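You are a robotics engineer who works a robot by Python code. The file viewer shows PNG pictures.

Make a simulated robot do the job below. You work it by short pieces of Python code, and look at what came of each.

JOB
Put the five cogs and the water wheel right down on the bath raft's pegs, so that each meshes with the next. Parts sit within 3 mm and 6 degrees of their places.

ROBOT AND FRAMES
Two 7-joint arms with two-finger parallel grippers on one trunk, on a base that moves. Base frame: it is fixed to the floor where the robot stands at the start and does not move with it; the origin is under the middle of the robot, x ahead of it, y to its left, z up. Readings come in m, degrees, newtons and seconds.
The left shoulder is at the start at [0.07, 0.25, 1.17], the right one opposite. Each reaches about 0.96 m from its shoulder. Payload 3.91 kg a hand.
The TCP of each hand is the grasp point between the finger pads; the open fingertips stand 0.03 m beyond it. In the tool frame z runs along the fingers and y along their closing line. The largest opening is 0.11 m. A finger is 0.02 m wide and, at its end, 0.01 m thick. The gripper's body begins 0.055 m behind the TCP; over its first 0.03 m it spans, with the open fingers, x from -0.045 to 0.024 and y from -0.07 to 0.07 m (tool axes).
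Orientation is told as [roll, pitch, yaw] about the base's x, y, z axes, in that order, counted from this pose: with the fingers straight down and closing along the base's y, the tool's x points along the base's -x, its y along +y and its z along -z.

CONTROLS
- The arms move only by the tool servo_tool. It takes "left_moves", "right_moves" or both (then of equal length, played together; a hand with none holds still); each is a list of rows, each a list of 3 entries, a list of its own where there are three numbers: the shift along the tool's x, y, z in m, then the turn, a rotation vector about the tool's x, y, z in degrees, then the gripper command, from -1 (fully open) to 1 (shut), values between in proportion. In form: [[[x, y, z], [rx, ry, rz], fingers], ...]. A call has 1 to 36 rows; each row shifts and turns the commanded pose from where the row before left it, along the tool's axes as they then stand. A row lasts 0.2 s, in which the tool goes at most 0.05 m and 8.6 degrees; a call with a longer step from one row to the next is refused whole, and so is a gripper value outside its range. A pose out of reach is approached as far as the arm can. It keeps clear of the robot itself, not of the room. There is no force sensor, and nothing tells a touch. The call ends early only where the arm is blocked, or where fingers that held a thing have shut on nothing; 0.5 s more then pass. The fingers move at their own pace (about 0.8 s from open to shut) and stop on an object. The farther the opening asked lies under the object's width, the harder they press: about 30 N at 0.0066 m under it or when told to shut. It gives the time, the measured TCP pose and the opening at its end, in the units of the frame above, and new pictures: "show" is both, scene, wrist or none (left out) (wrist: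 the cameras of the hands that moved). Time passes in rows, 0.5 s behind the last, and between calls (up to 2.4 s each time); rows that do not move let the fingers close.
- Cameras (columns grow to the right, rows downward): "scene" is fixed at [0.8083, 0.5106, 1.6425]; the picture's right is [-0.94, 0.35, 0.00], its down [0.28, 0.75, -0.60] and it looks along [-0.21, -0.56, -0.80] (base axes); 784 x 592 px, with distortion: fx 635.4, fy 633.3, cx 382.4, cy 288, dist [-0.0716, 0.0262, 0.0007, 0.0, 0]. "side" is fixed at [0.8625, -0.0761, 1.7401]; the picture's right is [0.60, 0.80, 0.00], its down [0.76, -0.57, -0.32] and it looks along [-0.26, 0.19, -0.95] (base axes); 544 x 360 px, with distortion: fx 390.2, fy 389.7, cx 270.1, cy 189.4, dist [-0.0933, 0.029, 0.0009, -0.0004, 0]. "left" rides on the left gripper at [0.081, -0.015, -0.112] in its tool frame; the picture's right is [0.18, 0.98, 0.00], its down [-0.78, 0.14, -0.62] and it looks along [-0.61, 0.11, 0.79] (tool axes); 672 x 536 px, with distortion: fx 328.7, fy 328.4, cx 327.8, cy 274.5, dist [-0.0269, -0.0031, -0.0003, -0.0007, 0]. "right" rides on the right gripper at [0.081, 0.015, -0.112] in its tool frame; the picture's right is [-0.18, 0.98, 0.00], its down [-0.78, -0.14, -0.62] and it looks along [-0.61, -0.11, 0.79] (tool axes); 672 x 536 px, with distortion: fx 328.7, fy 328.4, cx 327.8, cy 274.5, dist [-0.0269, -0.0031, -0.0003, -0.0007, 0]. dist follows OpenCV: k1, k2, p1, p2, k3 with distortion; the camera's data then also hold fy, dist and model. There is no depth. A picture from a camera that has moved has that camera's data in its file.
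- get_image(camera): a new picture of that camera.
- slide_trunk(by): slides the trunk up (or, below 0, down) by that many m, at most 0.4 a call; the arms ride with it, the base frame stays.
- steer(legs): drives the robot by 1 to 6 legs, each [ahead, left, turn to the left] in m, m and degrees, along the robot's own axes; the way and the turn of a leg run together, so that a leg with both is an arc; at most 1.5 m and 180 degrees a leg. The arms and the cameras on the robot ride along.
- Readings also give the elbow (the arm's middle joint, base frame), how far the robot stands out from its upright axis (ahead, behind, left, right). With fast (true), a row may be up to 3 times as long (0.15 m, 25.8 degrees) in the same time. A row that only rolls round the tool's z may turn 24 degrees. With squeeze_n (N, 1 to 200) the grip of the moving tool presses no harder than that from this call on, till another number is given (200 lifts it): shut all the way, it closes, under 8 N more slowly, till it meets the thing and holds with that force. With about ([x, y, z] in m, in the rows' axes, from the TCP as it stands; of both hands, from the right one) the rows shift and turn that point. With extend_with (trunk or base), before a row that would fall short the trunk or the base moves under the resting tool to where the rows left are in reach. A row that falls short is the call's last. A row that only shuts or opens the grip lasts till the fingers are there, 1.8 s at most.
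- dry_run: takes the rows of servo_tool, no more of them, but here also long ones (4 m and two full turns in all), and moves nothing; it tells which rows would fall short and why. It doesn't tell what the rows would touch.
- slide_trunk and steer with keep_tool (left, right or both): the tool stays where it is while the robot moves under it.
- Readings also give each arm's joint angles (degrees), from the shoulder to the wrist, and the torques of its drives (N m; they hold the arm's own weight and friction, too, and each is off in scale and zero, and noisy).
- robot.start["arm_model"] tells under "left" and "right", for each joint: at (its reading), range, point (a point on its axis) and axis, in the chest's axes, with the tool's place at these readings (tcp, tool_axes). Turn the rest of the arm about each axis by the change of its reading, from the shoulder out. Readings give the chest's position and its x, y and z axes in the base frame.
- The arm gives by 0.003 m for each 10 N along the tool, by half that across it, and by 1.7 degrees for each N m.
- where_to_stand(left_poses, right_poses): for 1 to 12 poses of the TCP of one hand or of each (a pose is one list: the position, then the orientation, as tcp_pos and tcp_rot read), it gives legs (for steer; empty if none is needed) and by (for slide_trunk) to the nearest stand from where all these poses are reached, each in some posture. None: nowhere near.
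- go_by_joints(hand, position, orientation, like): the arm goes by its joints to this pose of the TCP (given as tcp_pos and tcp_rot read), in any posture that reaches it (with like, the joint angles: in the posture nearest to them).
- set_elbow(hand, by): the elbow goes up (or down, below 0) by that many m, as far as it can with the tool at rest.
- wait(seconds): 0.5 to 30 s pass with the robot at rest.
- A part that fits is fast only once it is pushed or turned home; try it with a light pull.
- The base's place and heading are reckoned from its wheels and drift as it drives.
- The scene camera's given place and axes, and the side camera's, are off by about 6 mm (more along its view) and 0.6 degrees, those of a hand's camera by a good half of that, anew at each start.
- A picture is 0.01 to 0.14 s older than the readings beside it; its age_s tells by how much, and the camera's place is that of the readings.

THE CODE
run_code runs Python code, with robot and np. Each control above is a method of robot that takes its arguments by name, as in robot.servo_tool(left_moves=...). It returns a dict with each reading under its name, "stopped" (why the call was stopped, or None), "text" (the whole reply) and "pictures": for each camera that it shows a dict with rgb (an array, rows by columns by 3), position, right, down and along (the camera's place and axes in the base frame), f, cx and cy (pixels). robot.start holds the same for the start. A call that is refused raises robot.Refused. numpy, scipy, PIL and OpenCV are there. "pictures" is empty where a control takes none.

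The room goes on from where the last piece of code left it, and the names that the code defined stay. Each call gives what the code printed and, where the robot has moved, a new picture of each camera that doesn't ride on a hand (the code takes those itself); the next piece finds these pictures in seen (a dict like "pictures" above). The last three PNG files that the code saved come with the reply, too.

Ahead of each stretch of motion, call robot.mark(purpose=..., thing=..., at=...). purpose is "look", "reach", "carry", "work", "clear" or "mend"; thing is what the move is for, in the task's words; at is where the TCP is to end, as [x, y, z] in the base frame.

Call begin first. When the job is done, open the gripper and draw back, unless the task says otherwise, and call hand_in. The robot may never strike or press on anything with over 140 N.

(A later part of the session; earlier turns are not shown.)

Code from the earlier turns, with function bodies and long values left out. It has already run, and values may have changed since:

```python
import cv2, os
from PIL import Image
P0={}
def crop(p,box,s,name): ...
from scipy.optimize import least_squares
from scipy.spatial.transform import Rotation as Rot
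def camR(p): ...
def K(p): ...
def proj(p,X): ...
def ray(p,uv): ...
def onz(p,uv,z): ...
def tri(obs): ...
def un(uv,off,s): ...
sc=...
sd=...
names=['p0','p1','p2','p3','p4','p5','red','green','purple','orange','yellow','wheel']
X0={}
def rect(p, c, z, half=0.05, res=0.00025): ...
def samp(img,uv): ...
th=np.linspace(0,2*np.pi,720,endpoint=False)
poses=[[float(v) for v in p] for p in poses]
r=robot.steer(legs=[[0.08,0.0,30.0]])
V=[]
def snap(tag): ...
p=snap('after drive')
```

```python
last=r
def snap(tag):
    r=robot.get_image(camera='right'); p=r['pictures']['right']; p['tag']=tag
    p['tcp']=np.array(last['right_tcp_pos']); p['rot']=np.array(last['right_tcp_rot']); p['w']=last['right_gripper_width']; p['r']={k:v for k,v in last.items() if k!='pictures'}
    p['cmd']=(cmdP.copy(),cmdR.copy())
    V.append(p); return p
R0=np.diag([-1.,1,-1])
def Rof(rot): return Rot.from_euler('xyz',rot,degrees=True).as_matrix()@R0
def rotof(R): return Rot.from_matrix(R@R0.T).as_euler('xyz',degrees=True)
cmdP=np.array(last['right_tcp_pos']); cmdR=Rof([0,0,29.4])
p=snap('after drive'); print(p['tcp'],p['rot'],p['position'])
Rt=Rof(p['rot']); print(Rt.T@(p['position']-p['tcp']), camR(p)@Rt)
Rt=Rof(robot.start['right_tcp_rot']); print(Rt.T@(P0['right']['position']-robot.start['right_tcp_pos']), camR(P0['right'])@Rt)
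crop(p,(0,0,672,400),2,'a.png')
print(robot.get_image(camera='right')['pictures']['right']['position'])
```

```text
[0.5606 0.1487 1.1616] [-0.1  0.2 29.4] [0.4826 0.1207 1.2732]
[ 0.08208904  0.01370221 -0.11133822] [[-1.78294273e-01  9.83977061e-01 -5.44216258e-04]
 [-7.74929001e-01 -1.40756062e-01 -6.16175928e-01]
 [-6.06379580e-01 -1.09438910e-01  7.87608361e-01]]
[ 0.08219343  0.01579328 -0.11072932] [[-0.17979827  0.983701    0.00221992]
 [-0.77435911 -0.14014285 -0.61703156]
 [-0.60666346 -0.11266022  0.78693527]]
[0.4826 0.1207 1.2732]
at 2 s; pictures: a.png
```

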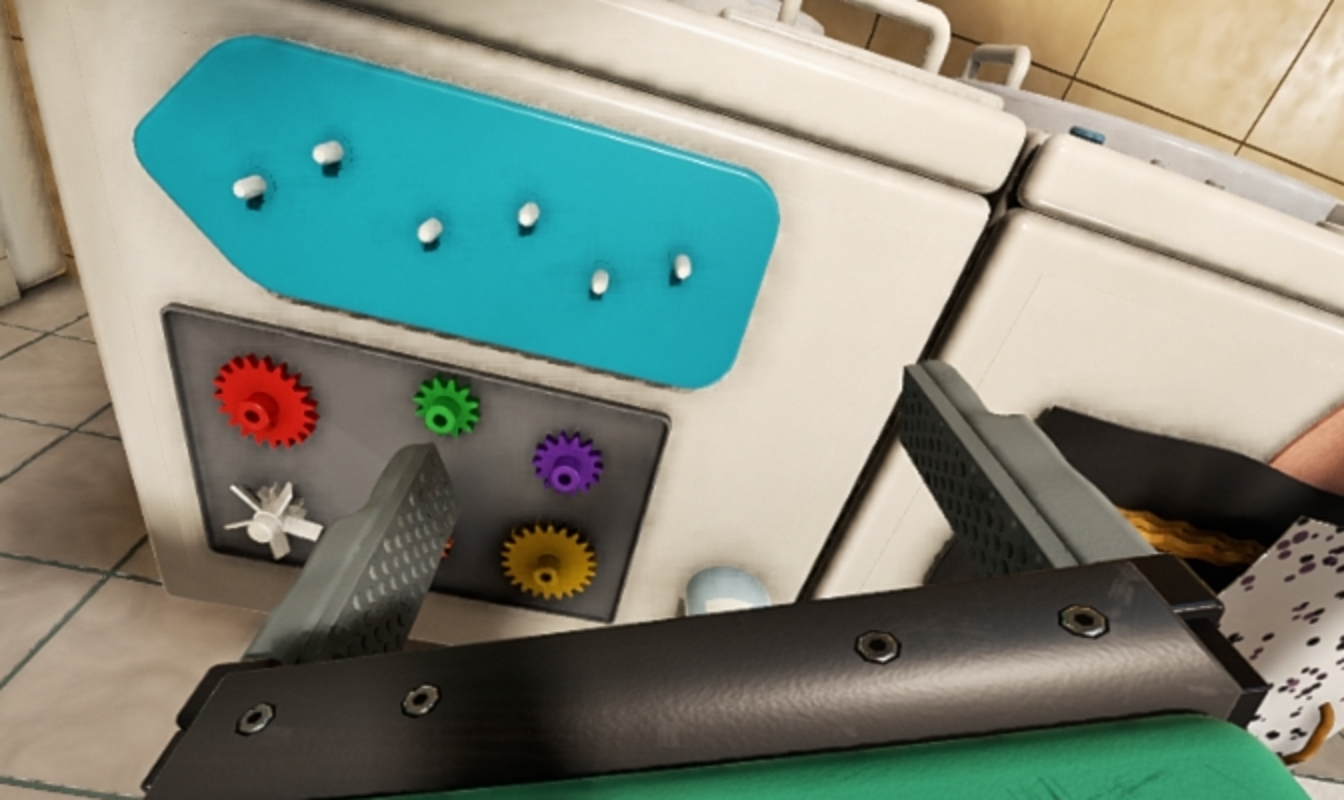

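```python
from scipy.interpolate import PchipInterpolator
from scipy.spatial.transform import Slerp
cmdW=0.11
def g_of(w): return float(np.clip(1-2*w/0.11,-1,1))
def plan(pts,rot=None,w=None,v=0.035,n=None,ease=True,rotspan=(0,1)):
    pts=np.vstack([cmdP]+[np.array(q,float) for q in pts])
    R1=cmdR if rot is None else Rof(rot)
    w=cmdW if w is None else w
    seg=np.linalg.norm(np.diff(pts,axis=0),axis=1)+1e-9
    s=np.r_[0,np.cumsum(seg)]/seg.sum()
    f=PchipInterpolator(s,pts)
    u=np.linspace(0,1,400); D=f(u); L=np.r_[0,np.cumsum(np.linalg.norm(np.diff(D,axis=0),axis=1)+1e-12)]
    ang=np.degrees(Rot.from_matrix(cmdR.T@R1).magnitude())
    if n is None: n=int(max(1,np.ceil(L[-1]/v*(1.25 if ease else 1)),np.ceil(ang/5.5/(rotspan[1]-rotspan[0]))))
    t=np.arange(1,n+1)/n
    if ease and n>2: t=0.5*t+0.5*(3*t*t-2*t**3)
    sl=Slerp([0,1],Rot.from_matrix([cmdR,R1]))
    rows=[];Pp=cmdP.copy();Rp=cmdR.copy()
    for ti in t:
        Pn=f(np.interp(ti*L[-1],L,u)); Rn=sl(np.clip((ti-rotspan[0])/(rotspan[1]-rotspan[0]),0,1)).as_matrix()
        rows.append([(Rp.T@(Pn-Pp)).tolist(),Rot.from_matrix(Rp.T@Rn).as_rotvec(degrees=True).tolist(),g_of(w)])
        Pp,Rp=Pn,Rn
    return rows,Pp,Rp,w
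def run(rows,Pp,Rp,w,**kw):
    global cmdP,cmdR,cmdW,last
    last=robot.servo_tool(right_moves=rows,**kw)
    cmdP,cmdR,cmdW=Pp,Rp,w
    print('t',last['clock'],'stopped',last['stopped'],'cmd',cmdP.round(4),rotof(cmdR).round(1),'tcp',last['right_tcp_pos'],last['right_tcp_rot'],'w',last['right_gripper_width'],'\n  q',last['right_joint angles'],'tq',last['right_joint torques'],'elb',last['right_elbow'],'chest',last['chest position'])
    if last['stopped']: print(last['text']); raise RuntimeError('stopped')
    return last
def go(pts,rot=None,w=None,v=0.035,n=None,ease=True,rotspan=(0,1),**kw):
    return run(*plan(pts,rot,w,v,n,ease,rotspan),**kw)
rows=[];Pp=cmdP.copy();Rp=cmdR.copy()
for Pn,yw in [((0.67,0.10,1.03),15),((0.875,0.042,0.93),0),((0.875,0.042,0.877),0),((0.63,-0.074,0.93),0),((0.763,0.146,0.9),0),((0.863,0.155,0.877),0),((0.863,0.155,0.95),0),((0.882,-0.068,0.89),0),((0.59,0.173,0.92),0)]:
    Pn=np.array(Pn);Rn=Rof([0,0,yw])
    rows.append([(Rp.T@(Pn-Pp)).tolist(),Rot.from_matrix(Rp.T@Rn).as_rotvec(degrees=True).tolist(),-1]);Pp,Rp=Pn,Rn
print(robot.dry_run(right_moves=rows)['text'])
```

```text
every row is in reach
at 2 s; pictures: scene, side
```

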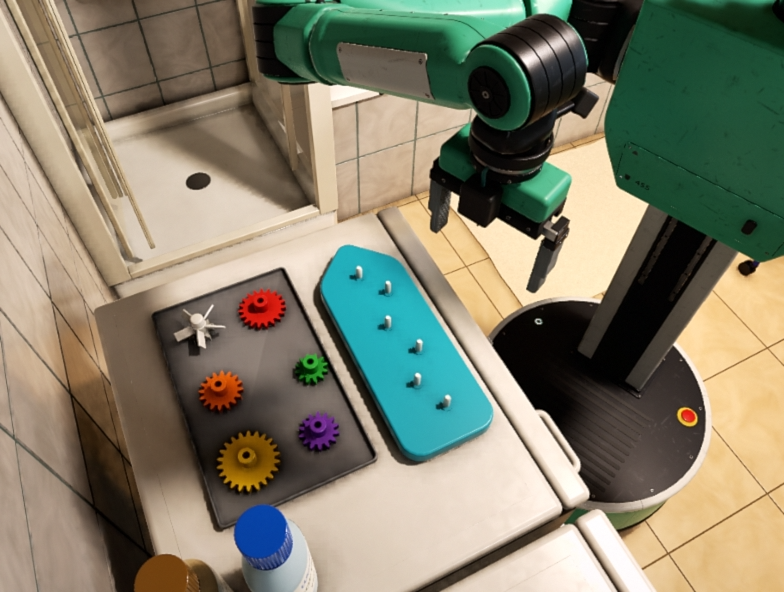

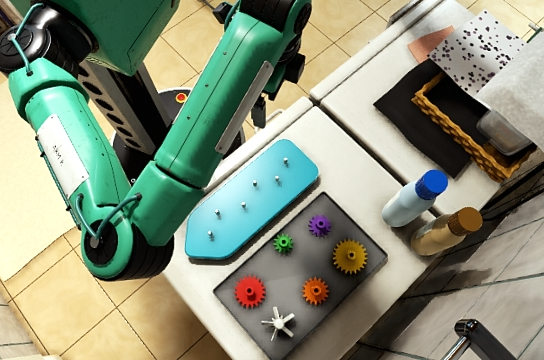

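```python
robot.mark(purpose="reach",thing="orange cog",at=[0.875,0.042,0.877])
go([(0.69,0.10,1.04)],rot=[0,0,15],w=0.045)
p=snap('over raft'); crop(p,(0,0,672,400),2,'a.png'); print(p['position'],cmdR.T@(p['position']-cmdP))
go([(0.80,0.06,0.975),(0.87,0.043,0.945)],rot=[0,0,0],w=0.045)
p=snap('above orange'); crop(p,(0,0,672,400),2,'b.png'); print(p['position'],cmdR.T@(p['position']-cmdP))
```

```text
t 4.6 stopped None cmd [0.69 0.1  1.04] [ 0.  0. 15.] tcp [0.6897, 0.0989, 1.0422] [0.2, 0.1, 15.0] w 0.0446 
  q [94.0, 47.7, -85.4, 104.6, -85.6, 96.4, -108.4] tq [32.23, -1.7, 12.6, -1.33, 0.47, -0.01, 0.11] elb [0.645, -0.271, 1.1915] chest [0.0802, 0.0231, 1.1689]
[0.6077 0.092  1.1531] [ 0.08156625  0.0135734  -0.1131    ]
t 6.8 stopped None cmd [0.87  0.043 0.945] [0. 0. 0.] tcp [0.8688, 0.0402, 0.9466] [0.0, -0.1, -0.1] w 0.0446 
  q [87.4, 46.6, -89.8, 74.4, -91.5, 87.6, -122.6] tq [35.73, 0.85, 11.84, -1.14, 0.57, -0.13, -0.1] elb [0.6496, -0.259, 1.151] chest [0.079, 0.0233, 1.165]
[0.7874 0.0553 1.0568] [ 0.0826  0.0123 -0.1118]
at 7 s; pictures: scene, side, a.png, b.png
```

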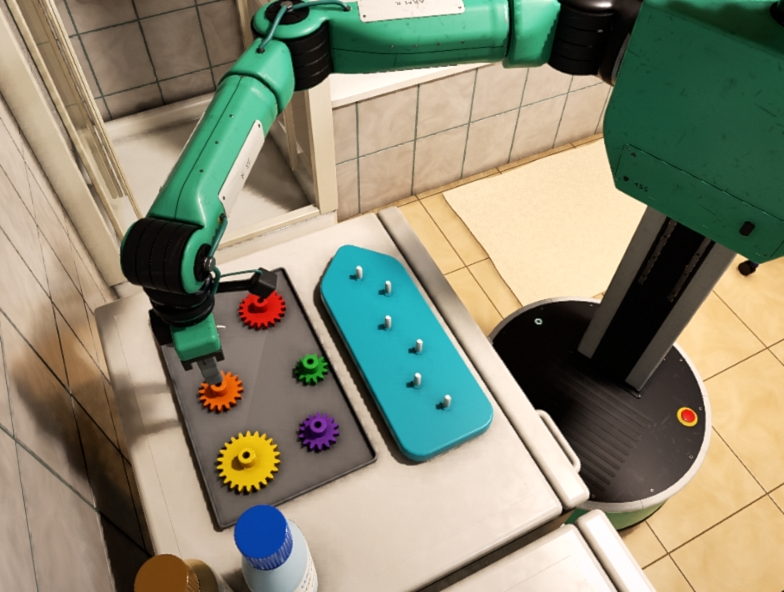

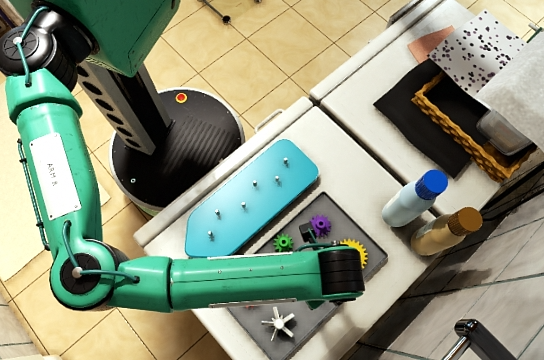

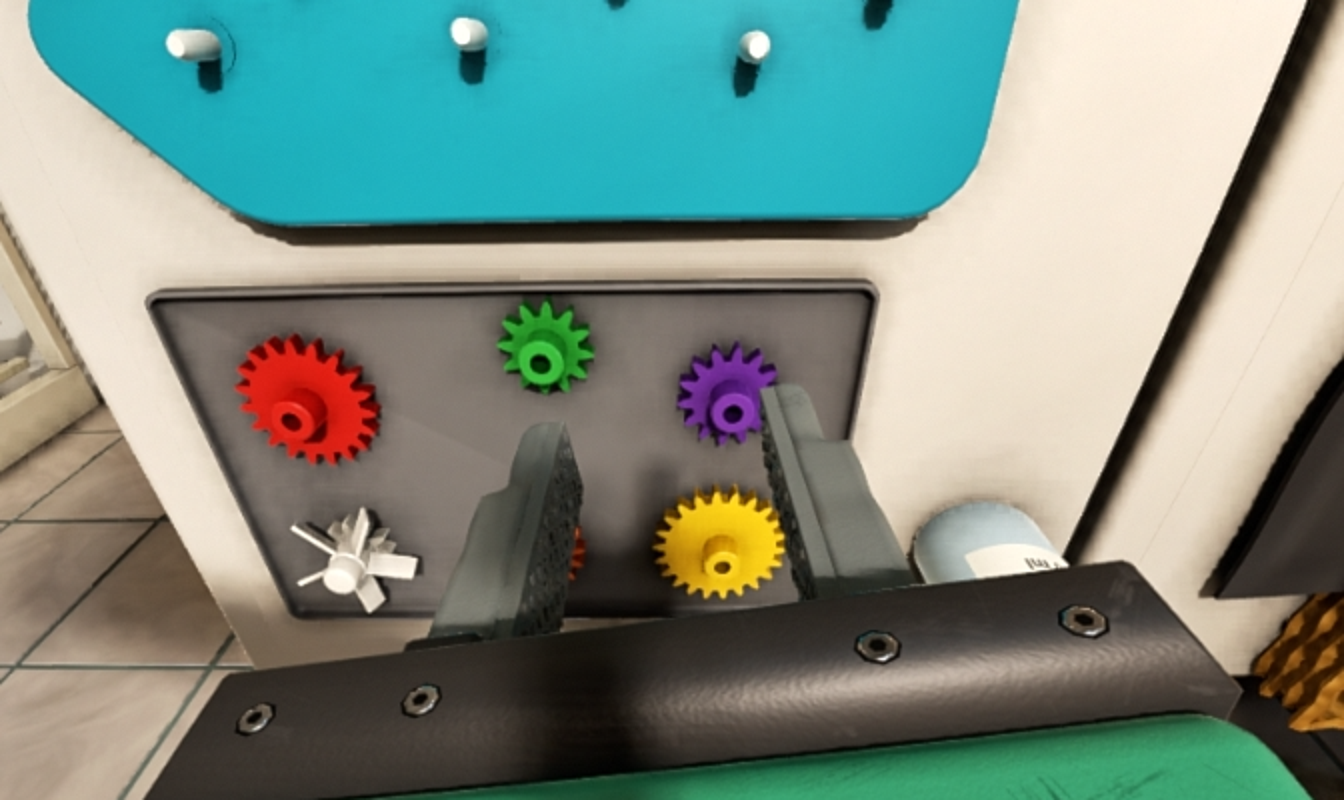

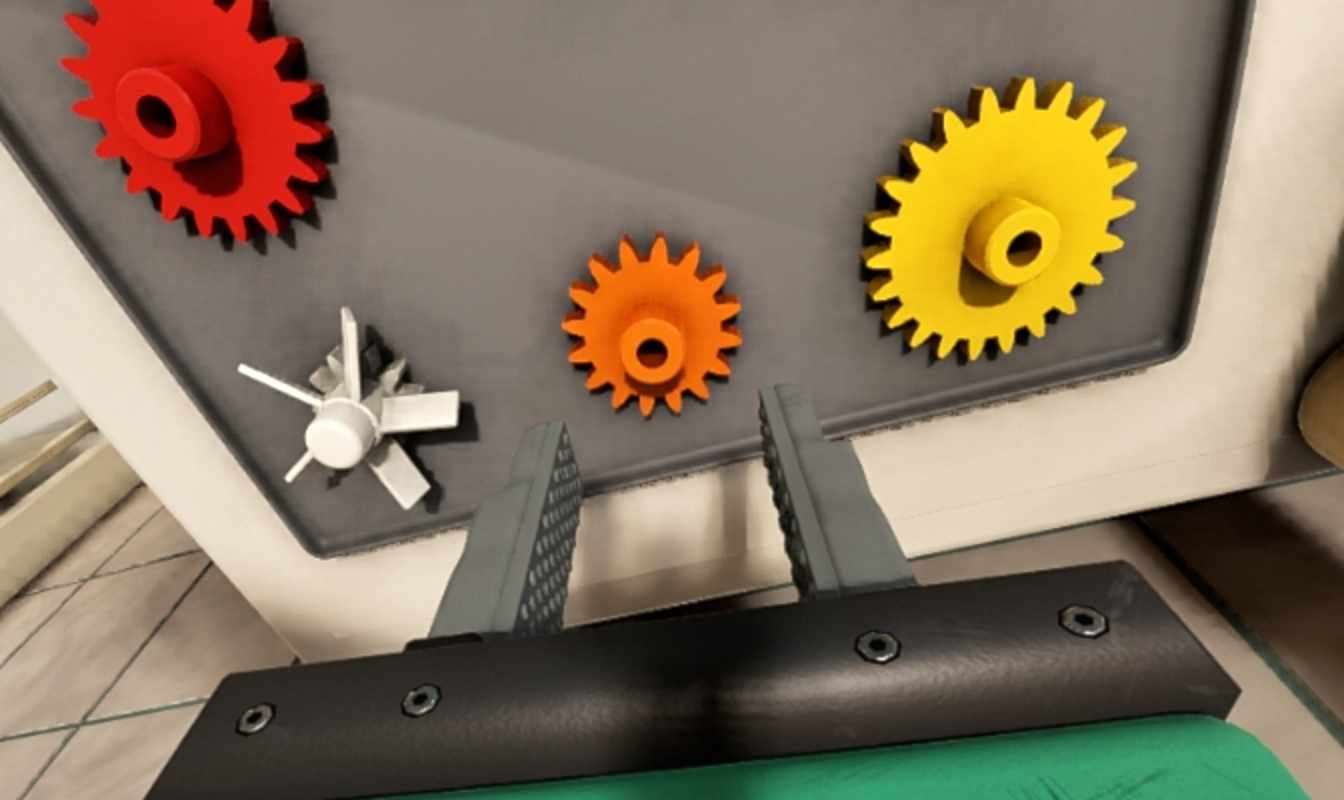

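```python
O={'red':{0:(254,412),1:(290,421),2:(155,115)},'green':{0:(439,419),1:(540,363)},'purple':{0:(564,478),1:(732,413)},'yellow':{0:(546,577),1:(722,567),2:(1024,247)},'wheel':{0:(262,529),1:(340,579),2:(333,440)},
'p0':{0:(240,190),1:(178,45)},'p2':{0:(427,236),1:(463,34)},'p4':{0:(599,287),1:(758,48)}}
for n,o in O.items():
    X,e=tri([(V[i],un(uv,(0,0),2)) for i,uv in o.items()]); print(n,X.round(4),(X-X0[n]).round(4),e)
crop(V[2],(420,25,590,195),7,'a.png')
crop(V[2],(105,100,400,270),4.5,'b.png')
crop(V[2],(200,170,470,330),5,'c.png')
```

```text
red [ 0.7767 -0.0846  0.8437] [-0.01   -0.0079 -0.0194] [array([0.1, 1. ]), array([ 0. , -1.8]), array([-0.5,  1. ])]
green [0.7361 0.0448 0.8459] [-0.0093 -0.0049 -0.0137] [array([1. , 0.4]), array([-1.5, -0.3])]
purple [0.7497 0.1407 0.8552] [-0.0134 -0.0055 -0.0035] [array([0.5, 0.7]), array([-0.9, -1. ])]
yellow [0.8519 0.1513 0.852 ] [-0.0108 -0.0042 -0.0071] [array([0.7, 1. ]), array([-0.3,  0.1]), array([-2.8, -1.9])]
wheel [ 0.8764 -0.0763  0.8537] [-0.006  -0.0086 -0.0251] [array([0.2, 0.8]), array([-0.3, -1.2]), array([-0.3,  0.5])]
p0 [ 0.6192 -0.0807  0.8606] [-0.0117 -0.0068 -0.016 ] [array([ 1. , -0.1]), array([-1.4,  0.4])]
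p2 [0.6094 0.0242 0.8642] [-0.0107 -0.0025 -0.0112] [array([0.5, 0.1]), array([-0.8, -0.1])]
p4 [0.6048 0.127  0.8659] [-0.0101 -0.0017 -0.0059] [array([0.8, 0.7]), array([-1.5, -0.9])]
at 7 s; pictures: a.png, b.png, c.png
```

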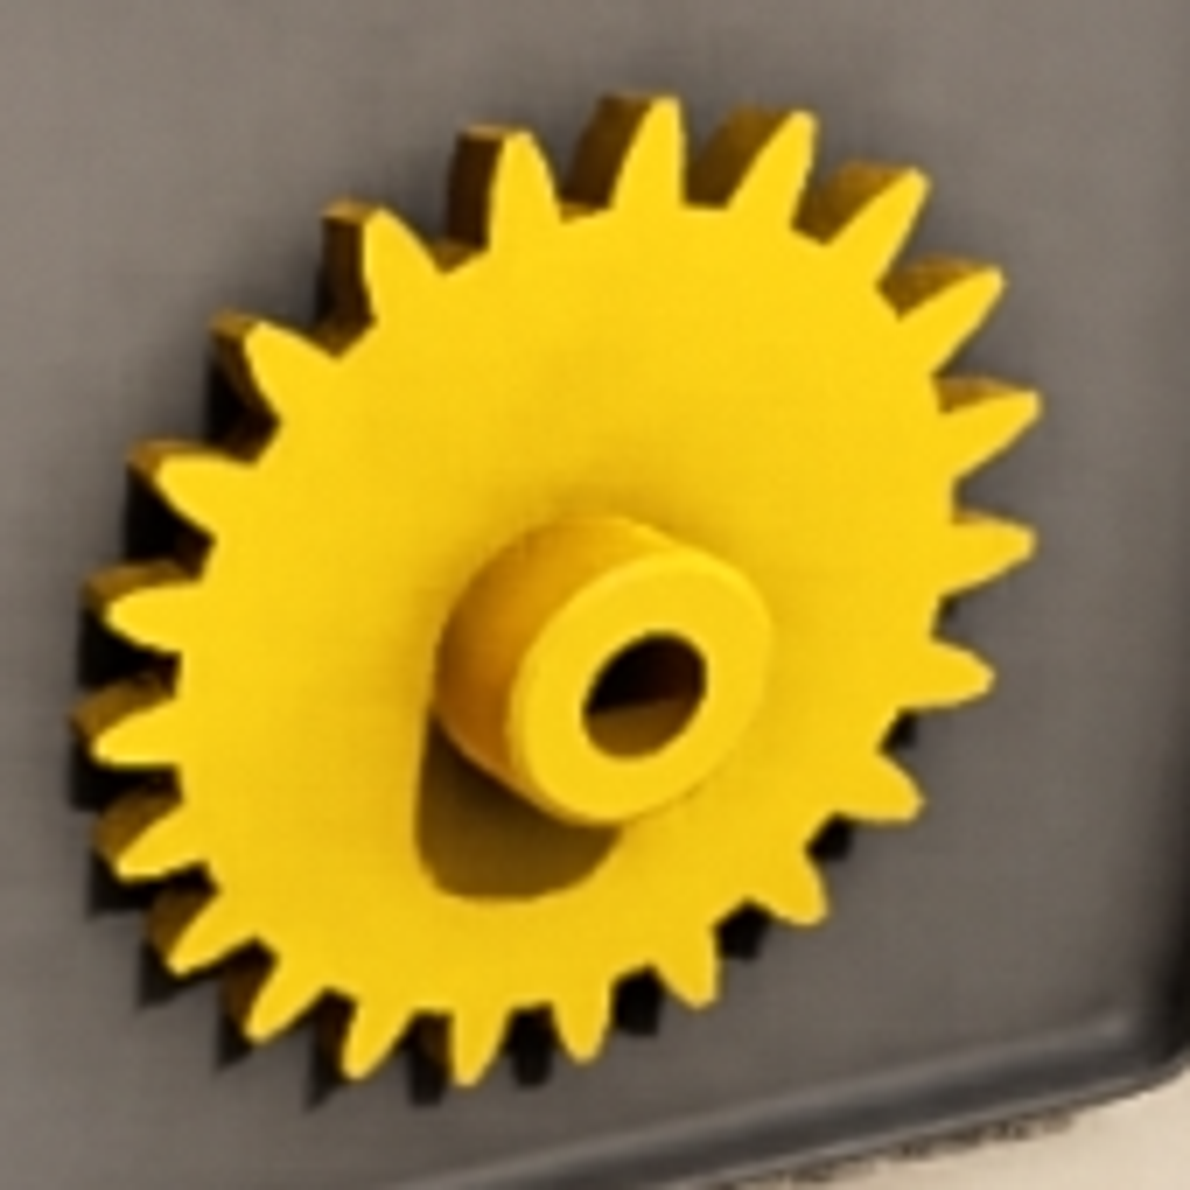

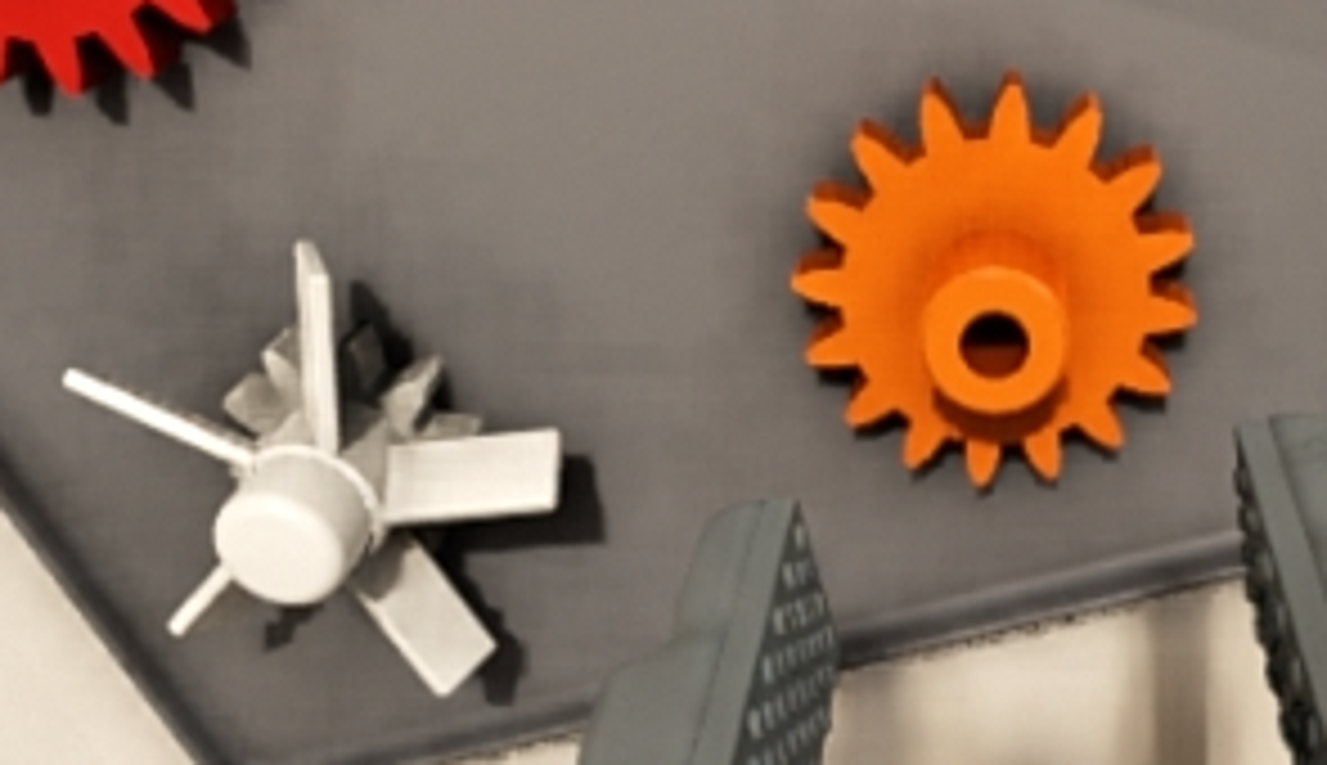

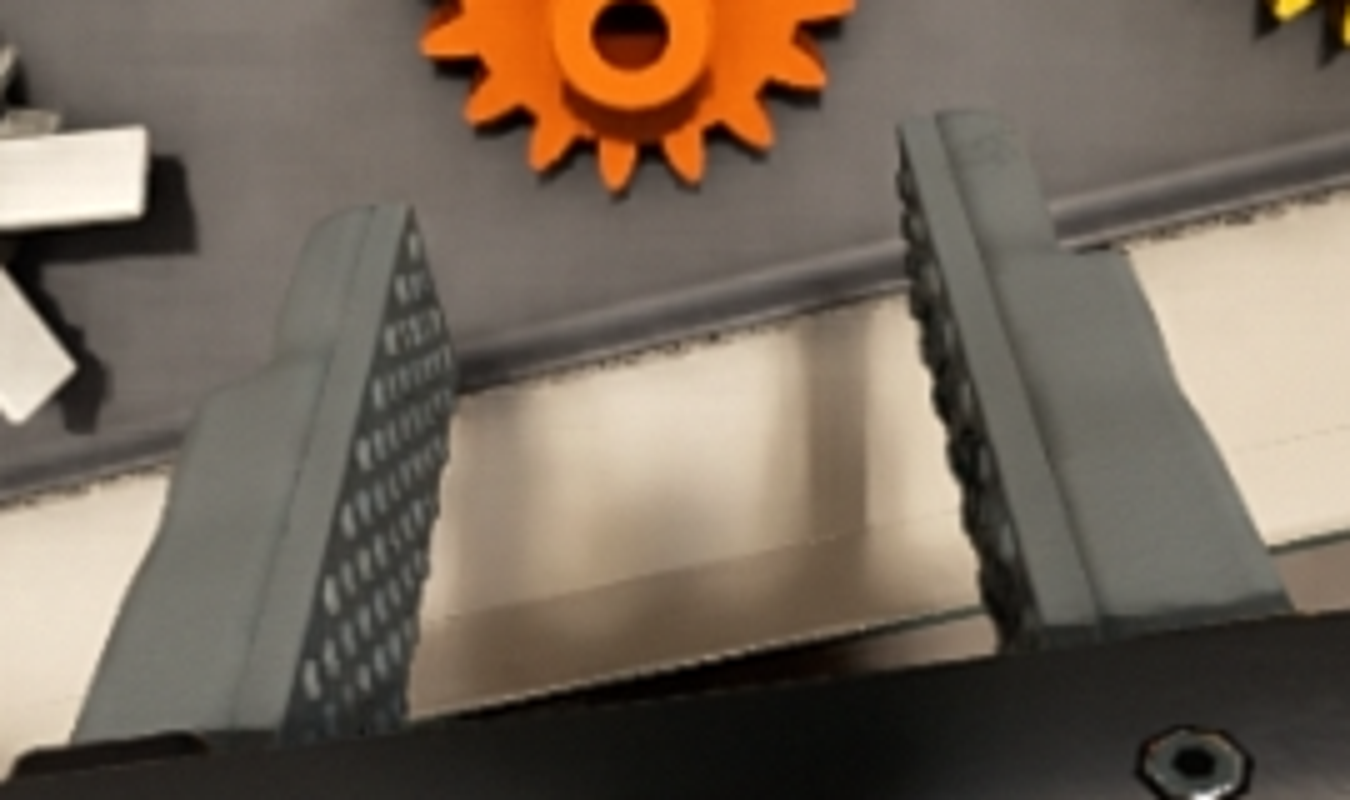

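```python
import copy
CAM={'scene':P0['scene'],'side':P0['side'],'L0':P0['left'],'R0':P0['right'],0:V[0],1:V[1],2:V[2]}
def adj(p,*ds):
    R=camR(p); c=np.array(p['position'],float)
    for d in ds:
        c=c+R.T@(np.array(d[3:6])*1e-3); R=Rot.from_rotvec(np.radians(d[:3])).as_matrix()@R
    q=dict(p); q['position']=c; q['right'],q['down'],q['along']=R; return q
def camof(k,S):
    if k=='R0' or isinstance(k,int): return adj(CAM[k],S[('v',k)],S['he'])
    return adj(CAM[k],S[('v',k)])
def solve(S,keys,fun,**kw):
    sh=[np.size(S[k]) for k in keys]; x0=np.concatenate([np.atleast_1d(np.array(S[k],float)) for k in keys])
    def un_(x):
        T=dict(S);i=0
        for k,n in zip(keys,sh): T[k]=x[i:i+n] if np.ndim(S[k]) else x[i]; i+=n
        return T
    r=least_squares(lambda x:fun(un_(x)),x0,**kw); return un_(r.x),r
OB=[]
for n,a,b in zip(names,sc,sd): OB+=[(n,'scene',a),(n,'side',b)]
for n,o in O.items():
    for i,uv in o.items(): OB.append((n,i,un(uv,(0,0),2)))
OB+=[('orange',2,un((995,344),(105,100),4.5)),('p1',0,un((320,154),(0,0),2)),('p3',0,un((529,218),(0,0),2)),('p5',0,un((684,273),(0,0),2))]
for n,uv in {'p2':(204,292),'p3':(418,192),'p4':(668,341),'p5':(861,254),'green':(468,772),'red':(58,834),'orange':(533,1116),'wheel':(179,1110)}.items(): OB.append((n,'L0',un(uv,(0,40),4.5)))
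for n,uv in {'p0':(265,529),'p1':(387,421),'p3':(749,345),'p4':(897,388),'p5':(1062,288),'red':(279,841),'green':(597,719)}.items(): OB.append((n,'R0',un(uv,(320,80),4)))
S={'he':np.zeros(6),'zp':865.,'zh':852.,'zw':866.}
for k in CAM: S[('v',k)]=np.zeros(6)
for n in names: S[n]=X0[n][:2]*1000-[10,5]
def sig(k):
    if isinstance(k,int): return np.array([.08]*3+[.6]*3)
    return {'scene':np.array([.7]*3+[10]*3),'side':np.array([.7]*3+[10]*3),'L0':np.array([.7]*3+[7]*3),'R0':np.array([.5]*3+[5]*3)}[k]
def zof(n,S): return S['zp'] if n[0]=='p' and n[1].isdigit() else S['zw'] if n=='wheel' else S['zh']
def f1(S):
    C={k:camof(k,S) for k in CAM}
    r=[(proj(C[k],np.r_[S[n],zof(n,S)]*1e-3)[0]-uv)/0.4 for n,k,uv in OB]
    r+=[S[('v',k)]/sig(k) for k in CAM]+[S['he']/np.array([.4]*3+[3.5]*3)]
    return np.concatenate(r)
S,r=solve(S,list(S),f1)
for k,v in S.items(): print(k,np.round(v,2))
print(np.sqrt(np.mean(r.fun**2)))
crop(V[0],(190,165,490,330),4.5,'a.png')
```

```text
he [0.15 0.03 0.48 1.12 3.29 1.99]
zp 867.33
zh 850.4
zw 862.2
('v', 'scene') [ 0.41 -0.34  0.5  -0.45 -5.63  9.57]
('v', 'side') [-0.15  0.19 -0.36 -0.95  1.93 -0.8 ]
('v', 'L0') [-0.25  0.26 -0.45 -3.   -4.04 -3.61]
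('v', 'R0') [-0.16  0.48 -0.38 -2.34 -0.3  -2.37]
('v', 0) [ 0.05 -0.03  0.09  0.23  0.06  0.  ]
('v', 1) [-0.03 -0.01  0.01 -0.17  0.15  0.07]
('v', 2) [-0.01  0.03 -0.07  0.01 -0.12  0.02]
p0 [624.47 -76.96]
p1 [592.15 -35.23]
p2 [614.58  25.1 ]
p3 [586.69  78.43]
p4 [609.58 127.71]
p5 [584.5  172.42]
red [781.4  -81.05]
green [740.01  47.12]
purple [757.76 143.52]
orange [870.88  38.8 ]
yellow [857.68 153.47]
wheel [877.67 -71.41]
0.6913434687545122
at 7 s; pictures: a.png
```

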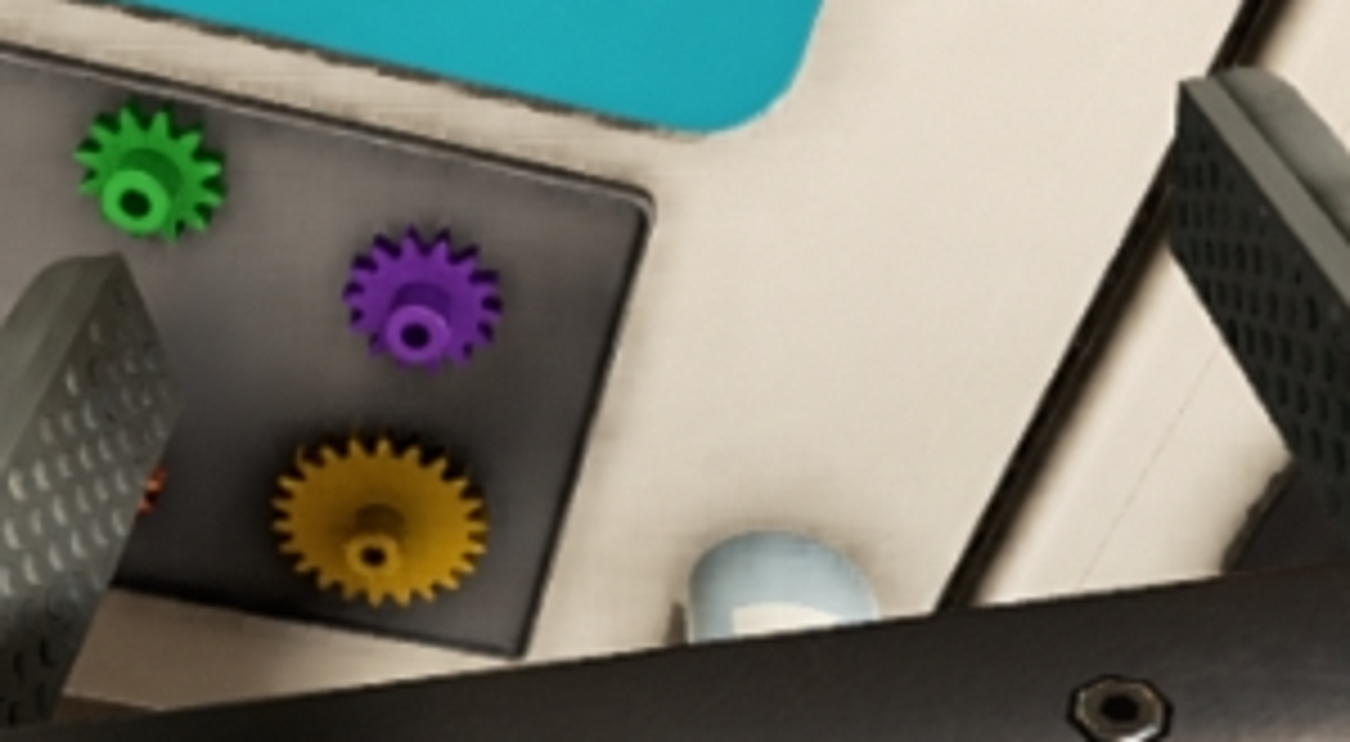

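```python
al=np.array([-0.6058,-0.1108,0.7879]); al/=np.linalg.norm(al); ri=np.cross(al,[0,0,1.]); ri/=np.linalg.norm(ri)
NOM=dict(V[0]); NOM.update(position=np.array([0.0813,0.0149,-0.1118]),right=ri,down=np.cross(al,ri),along=al)
print(ri,NOM['down'])
FO=[(1,-1,.11,un((121,255),(190,165),4.5),.4),(-1,-1,.11,un((184,400),(190,165),4.5),1.5),(1,1,.11,un((1180,83),(190,165),4.5),.4),(-1,1,.11,un((1170,247),(190,165),4.5),1.),
    (1,-1,.0446,un((409,206),(200,170),5),.4),(-1,-1,.0446,un((458,375),(200,170),5),2.),(1,1,.0446,un((898,125),(200,170),5),.4)]
S['fin']=np.array([10.,0,30.])
def ffin(S):
    c=adj(NOM,S['he']); fx,dw,fz=S['fin']
    return np.concatenate([(proj(c,np.array([a*fx,b*(w*500+dw),fz])*1e-3)[0]-uv)/s for a,b,w,uv,s in FO]+[(S['fin']-[10,0,30])/[1,.5,1]])
S2,r=solve(S,list(S),lambda S:np.r_[f1(S),ffin(S)])
for k,v in S2.items(): print(k,np.round(v,2))
print(np.sqrt(np.mean(r.fun**2)),ffin(S2).round(1))
S=S2
NT={'orange':16,'purple':14,'yellow':22,'green':12,'red':19,'wheel':10}
c=camof(2,S)
Image.fromarray(np.hstack([rect(c,S[n]*1e-3,S['zh']*1e-3-0.016,0.045,0.00015) for n in ['orange','yellow']])).save('a.png')
```

```text
[-0.17991416  0.98368231  0.        ] [-0.77502133 -0.14175035 -0.61583178]
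he [ 0.08  0.12  0.3  -2.03  3.78  3.8 ]
zp 866.73
zh 849.76
zw 861.41
('v', 'scene') [ 0.38 -0.45  0.36 -4.04 -6.29 13.49]
('v', 'side') [-0.08  0.19 -0.55 -2.33  3.65  0.98]
('v', 'L0') [-0.29  0.37 -0.61 -6.25 -3.17 -1.41]
('v', 'R0') [-0.14  0.46 -0.37 -1.   -0.28 -1.82]
('v', 0) [ 0.04 -0.03  0.09  0.27 -0.04 -0.04]
('v', 1) [-0.03 -0.02  0.01 -0.1   0.16  0.05]
('v', 2) [ 0.    0.03 -0.07 -0.02 -0.01  0.05]
p0 [625.28 -79.42]
p1 [593.17 -37.69]
p2 [615.75  22.46]
p3 [588.11  75.77]
p4 [611.12 124.88]
p5 [586.24 169.59]
red [781.8  -83.97]
green [740.97  44.02]
purple [759.   140.16]
orange [871.47  35.31]
yellow [858.7  149.77]
wheel [877.9 -74.7]
fin [ 9.49  0.78 29.84]
0.6854469197378208 [-0.1  0.2 -0.1 -0.3 -0.1  0.1  0.3  0.5  0.3 -0.6  0.  -0.4 -0.3  0.2
 -0.5  1.6 -0.2]
at 7 s; pictures: a.png
```

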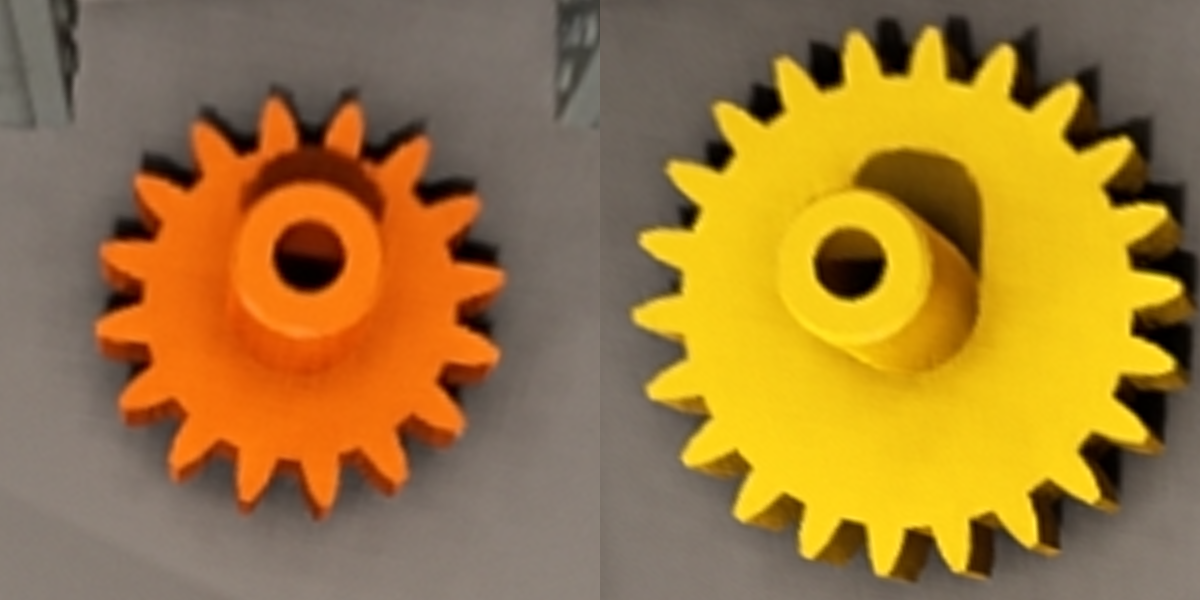

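```python
CH={'orange':[1,0,-1],'yellow':[1,0,-1],'red':[1,-1,0],'green':[0,1,-1],'purple':[.6,-1,.4],'wheel':[1,0,0]}
COGS=['orange','purple','yellow','green','red']
S['tooth']=np.array([3.5,3.2,4.4,2.85,2.1,0.75]); S['hub']=17.; S['hole']=5.0
def outline(n,S):
    m,add,ded,h0,h1,h2=S['tooth']; N=NT[n]; rp=m*N/2
    co=np.polyfit([-ded,0,add],[h0,h1,h2],2)
    dr=np.array([-0.6*ded,-0.25*ded,0.15*add,0.6*add]); h=np.polyval(co,dr); s=np.polyval(np.polyder(co),dr)
    P=np.r_[rp+dr+1j*h,rp+dr-1j*h,rp+add,(rp-ded)*np.exp(1j*np.pi/N)]
    Nn=np.r_[-s+1j,-s-1j,1,np.exp(1j*np.pi/N)]; Nn/=abs(Nn)
    e=np.exp(2j*np.pi*np.arange(N)/N)[:,None]
    P=(P*e).ravel(); Nn=(Nn*e).ravel(); z=np.full(len(P),-S['hub'])
    a=np.exp(2j*np.pi*np.arange(24)/24)
    P=np.r_[P,S['hole']*a]; Nn=np.r_[Nn,-a]; z=np.r_[z,np.zeros(24)]
    return np.c_[P.real,P.imag,z],np.c_[Nn.real,Nn.imag,0*z]
def place(P,pos,ph,tilt=(0,0)):
    R=(Rot.from_rotvec(np.radians([tilt[0],tilt[1],0]))*Rot.from_euler('z',ph,degrees=True)).as_matrix()
    return (P@R.T+pos)*1e-3
def handmask(p):
    c=adj(NOM,S['he']); w=p.get('w',0.11)*500; M=np.zeros(p['rgb'].shape[:2],np.uint8)
    for sgn in (1,-1):
        for (t,z0,z1) in [(11.5,10,30.5),(17.5,-60,12)]:
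            Q=np.array([[x,sgn*y,z] for x in(-10.5,10.5) for y in (w,w+t) for z in (z0,z1)])*1e-3
            cv2.fillConvexPoly(M,cv2.convexHull(np.round(proj(c,Q)).astype(np.int32)),1)
    cv2.fillPoly(M,[np.array([[60,400],[105,330],[570,272],[640,340],[672,536],[0,536]])],1)
    return cv2.dilate(M,np.ones((5,5),np.uint8))
def edges(c,n,pos,ph,S,rng=2.5,tilt=(0,0),mask=None,thr=8):
    P,Nn=outline(n,S); X=place(P,pos,ph,tilt); uv=proj(c,X)
    T=np.c_[-Nn[:,1],Nn[:,0],Nn[:,2]]
    t=proj(c,place(P+0.1*T,pos,ph,tilt))-uv; t/=np.linalg.norm(t,axis=1)[:,None]; nn=np.c_[t[:,1],-t[:,0]]
    nn*=np.sign(((proj(c,place(P+0.1*Nn,pos,ph,tilt))-uv)*nn).sum(1))[:,None]
    H,W=c['rgb'].shape[:2]; ok=(uv[:,0]>4)&(uv[:,0]<W-5)&(uv[:,1]>4)&(uv[:,1]<H-5)
    d=c['position']-X; d=d/d[:,2:3]
    for h in np.linspace(0,S['hub'],6):
        ok&=(P[:,2]>-1)|(np.linalg.norm((X*1e3+d*h-pos)[:,:2],axis=1)>12)
    if mask is not None: ok&=samp(mask,uv)<0.01
    I=cv2.GaussianBlur(c['rgb'].astype(np.float32)@np.array(CH[n],np.float32),(0,0),0.5)
    ss=np.arange(-rng,rng+1e-6,0.125)
    Q=uv[:,None,:]+ss[None,:,None]*nn[:,None,:]
    g=(samp(I,(Q-0.6*nn[:,None]).reshape(-1,2))-samp(I,(Q+0.6*nn[:,None]).reshape(-1,2))).reshape(len(uv),-1)
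    j=g.argmax(1); gm=g.max(1); ok&=(gm>thr)&(j>0)&(j<len(ss)-1)
    wt=np.clip(g-0.7*gm[:,None],0,None)*(abs(ss[None]-ss[j][:,None])<1.3)+1e-12
    s=(wt*ss).sum(1)/wt.sum(1)
    idx=np.where(ok)[0]
    return idx,(uv+s[:,None]*nn)[idx],nn[idx]
def phase0(c,n,pos,S,mask=None):
    N=NT[n]; I=c['rgb'].astype(float)@np.array(CH[n],float); F=0
    for dr in (-2,-1,0,1,2):
        r=1.75*N+dr; uv=proj(c,np.c_[pos[0]+r*np.cos(th),pos[1]+r*np.sin(th),np.full(720,pos[2]-S['hub'])]*1e-3)
        v=samp(I,uv); ok=(uv[:,1]>0)&(uv[:,0]>0)&(uv[:,0]<I.shape[1])
        if mask is not None: ok&=samp(mask,uv)<0.01
        F+=((v-v[ok].mean())*ok*np.exp(1j*N*th)).sum()
    return np.degrees(np.angle(F))/N
MK={k:handmask(CAM[k]) if (isinstance(k,int) or k=='R0') else None for k in CAM}
for n in COGS:
    S['ph'+n]=phase0(camof('scene',S),n,np.r_[S[n],S['zh']],S); print(n,S['ph'+n],phase0(camof('side',S),n,np.r_[S[n],S['zh']],S))
SEE={'scene':COGS,'side':COGS,'L0':['green','red'],'R0':['red'],0:['red','green','purple','yellow'],1:['red','green','purple','yellow'],2:['red','orange','yellow']}
def collect(S,rng):
    return [(k,n,*edges(camof(k,S),n,np.r_[S[n],S['zh']],S['ph'+n],S,rng,mask=MK[k])) for k in SEE for n in SEE[k]]
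def fedge(S,E):
    C={k:camof(k,S) for k in CAM}; X={n:place(outline(n,S)[0],np.r_[S[n],S['zh']],S['ph'+n]) for n in COGS}
    return np.concatenate([((proj(C[k],X[n][i])-uv)*nn).sum(1)/(0.6 if isinstance(k,int) else 1.0) for k,n,i,uv,nn in E])
for it in range(3):
    E=collect(S,2.5 if it==0 else 2)
    S,r=solve(S,list(S),lambda S:np.r_[f1(S),ffin(S),fedge(S,E)],loss='soft_l1',max_nfev=15)
    print(np.sqrt(np.mean(r.fun**2)),len(r.fun))
for k,v in S.items(): print(k,np.round(v,2))
def overlay(c,Xs,box,s,name,extra=None):
    im=np.array(Image.fromarray(c['rgb']).crop(box).resize((int((box[2]-box[0])*s),int((box[3]-box[1])*s)),Image.BICUBIC))
    for X in Xs:
        for u in (proj(c,X)-box[:2]+0.5)*s-0.5:
            if abs(u).max()<5000: cv2.circle(im,(int(round(u[0])),int(round(u[1]))),1,(0,0,255),-1)
    Image.fromarray(im).save(name)
overlay(camof(2,S),[place(outline(n,S)[0],np.r_[S[n],S['zh']],S['ph'+n]) for n in COGS],(260,20,590,230),4,'a.png')
```

```text
orange 7.4400066381315835 7.212680691722294
purple -1.064348297520733 -1.1313953195967839
yellow -5.2459850819420915 -5.5129262163676165
green -2.0527726590522106 -1.893062939345417
red -7.880090912506739 -8.081897225465516
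0.47635629428069926 4436
0.44759836420792004 4436
0.44929493139867777 4435
he [-0.07 -0.1   0.21 -2.74  4.21  3.58]
zp 866.37
zh 850.14
zw 860.29
('v', 'scene') [ 0.22 -0.3   0.34 -1.28 -3.76 14.11]
('v', 'side') [-0.18  0.07 -0.35 -4.4   4.83  1.77]
('v', 'L0') [-0.48  0.43 -0.52 -5.03 -2.93 -1.07]
('v', 'R0') [ 0.1   0.57 -0.21 -0.89 -1.69 -1.82]
('v', 0) [ 0.02 -0.06  0.03 -0.09  0.46 -0.22]
('v', 1) [-0.02  0.01  0.02 -0.07  0.11 -0.01]
('v', 2) [-0.01  0.03 -0.05  0.15 -0.71  0.2 ]
p0 [624.81 -79.17]
p1 [592.73 -37.38]
p2 [615.19  22.57]
p3 [587.52  75.81]
p4 [610.45 125.28]
p5 [585.53 169.99]
red [781.6  -83.04]
green [740.39  44.71]
purple [758.46 140.74]
orange [870.74  35.86]
yellow [858.   150.16]
wheel [877.51 -74.28]
fin [ 9.53  0.86 29.88]
tooth [3.47 3.09 3.64 2.92 2.44 1.39]
hub 18.34
hole 4.66
phorange 7.41
phpurple -0.94
phyellow -5.15
phgreen -1.7
phred -7.89
at 7 s; pictures: a.png
```

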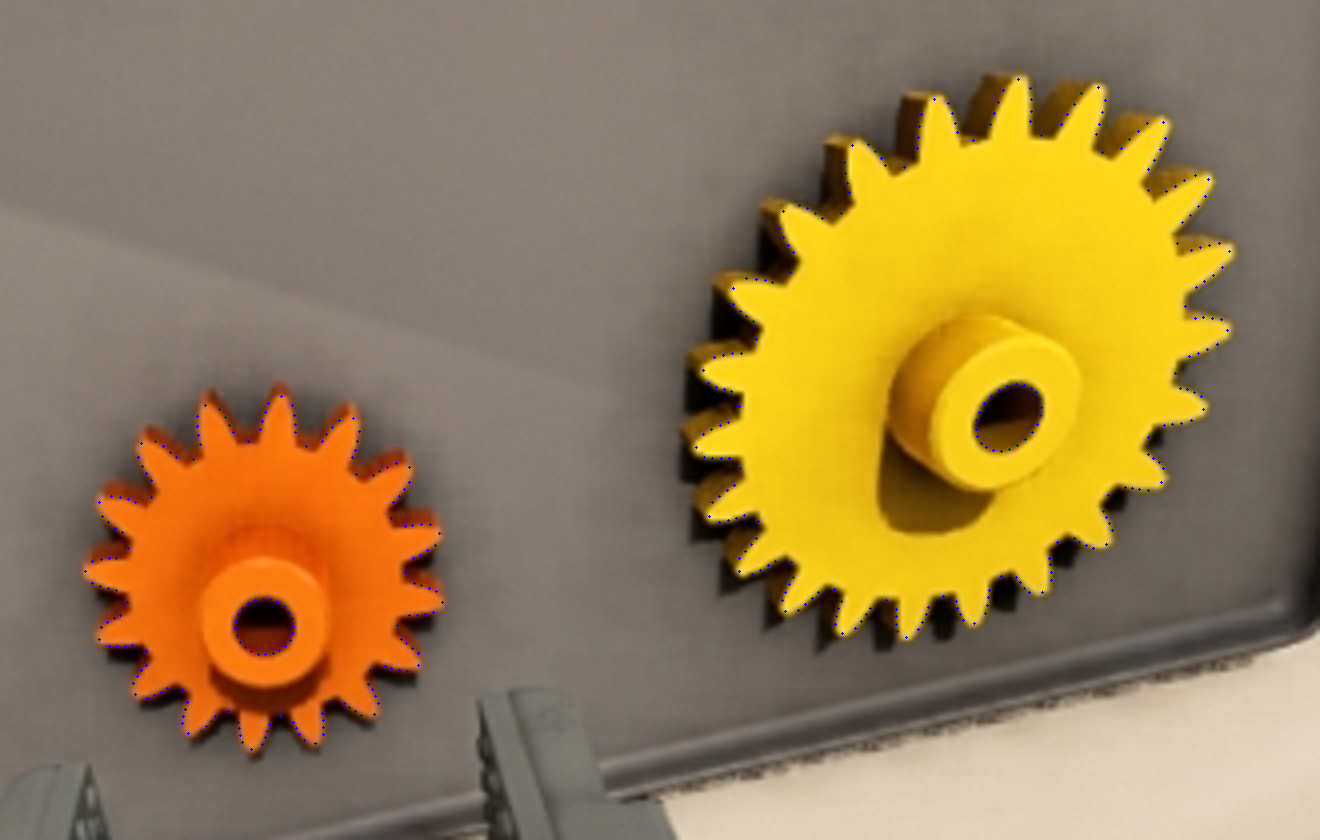

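```python
def tcp_of(p):
    Rt=camR(p).T@camR(NOM); return p['position']-Rt@NOM['position'],Rt
for p in V: 
    a,b=tcp_of(p); print((a-p['cmd'][0]).round(4),(a-p['tcp']).round(4),rotof(b).round(2))
cmdP=cmdP+np.array([-0.001,-0.002,0.0])
def fitcog(c,n,pos,ph,mask=None,zs=0.3,ts=0.05,its=(4,3,2,2)):
    pos0=np.array(pos,float); x=np.r_[pos,ph,0,0].astype(float)
    P=outline(n,S)[0]
    for rng in its:
        i,uv,nn=edges(c,n,x[:3],x[3],S,rng,x[4:],mask)
        f=lambda x:np.r_[((proj(c,place(P[i],x[:3],x[3],x[4:]))-uv)*nn).sum(1)/0.5,np.repeat([(x[2]-pos0[2])/zs,x[4]/ts,x[5]/ts],4)/2]
        r=least_squares(f,x,loss='soft_l1'); x=r.x
    return x,round(float(np.sqrt(np.mean(r.fun**2))*0.5),2),len(i)
def addview(tag):
    p=snap(tag); k=len(V)-1; CAM[k]=p; S[('v',k)]=np.zeros(6); MK[k]=handmask(p)
    a,b=tcp_of(p); print('view',k,tag,'tcp by cam',(a*1e3).round(1),rotof(b).round(2),'minus cmd',((a-cmdP)*1e3).round(1))
    return k
robot.mark(purpose="reach",thing="orange cog",at=[0.8707,0.0359,0.866])
go([(0.8707,0.0365,0.905),(0.8707,0.0359,0.866)],w=0.038,v=0.025)
k=addview('at orange')
print(fitcog(camof(k,S),'orange',np.r_[S['orange'],S['zh']],S['phorange'],MK[k]))
x=fitcog(camof(k,S),'orange',np.r_[S['orange'],S['zh']],S['phorange'],MK[k],zs=10);print(x)
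overlay(camof(k,S),[place(outline('orange',S)[0],x[0][:3],x[0][3])],(0,0,672,400),2,'a.png')
```

```text
[-0.0001 -0.0012 -0.0004] [-0.0001 -0.0012 -0.0004] [-0.07  0.17 29.49]
[-0.     -0.0012  0.0012] [ 0.0003 -0.0001 -0.001 ] [ 0.07  0.05 15.04]
[-0.0012 -0.0027  0.0001] [ 0.      0.0001 -0.0015] [-0.09 -0.07  0.04]
t 8.1 stopped None cmd [0.8707 0.0359 0.866 ] [0. 0. 0.] tcp [0.8697, 0.0336, 0.8661] [-0.1, 0.0, -0.1] w 0.0377 
  q [81.0, 45.8, -91.0, 72.0, -93.9, 80.7, -123.9] tq [36.79, 3.35, 11.32, -0.28, 0.38, -0.26, 0.02] elb [0.6469, -0.2576, 1.121] chest [0.0793, 0.0235, 1.165]
view 3 at orange tcp by cam [871.6  35.  867.1] [-0.08  0.1   0.  ] minus cmd [ 0.9 -0.9  1.1]
(array([870.74248981,  35.86113002, 850.13835486,   7.40688694,
         0.        ,   0.        ]), 0.0, 0)
(array([870.74248981,  35.86113002, 850.13835486,   7.40688694,
         0.        ,   0.        ]), 0.0, 0)
at 8 s; pictures: scene, side, a.png
```

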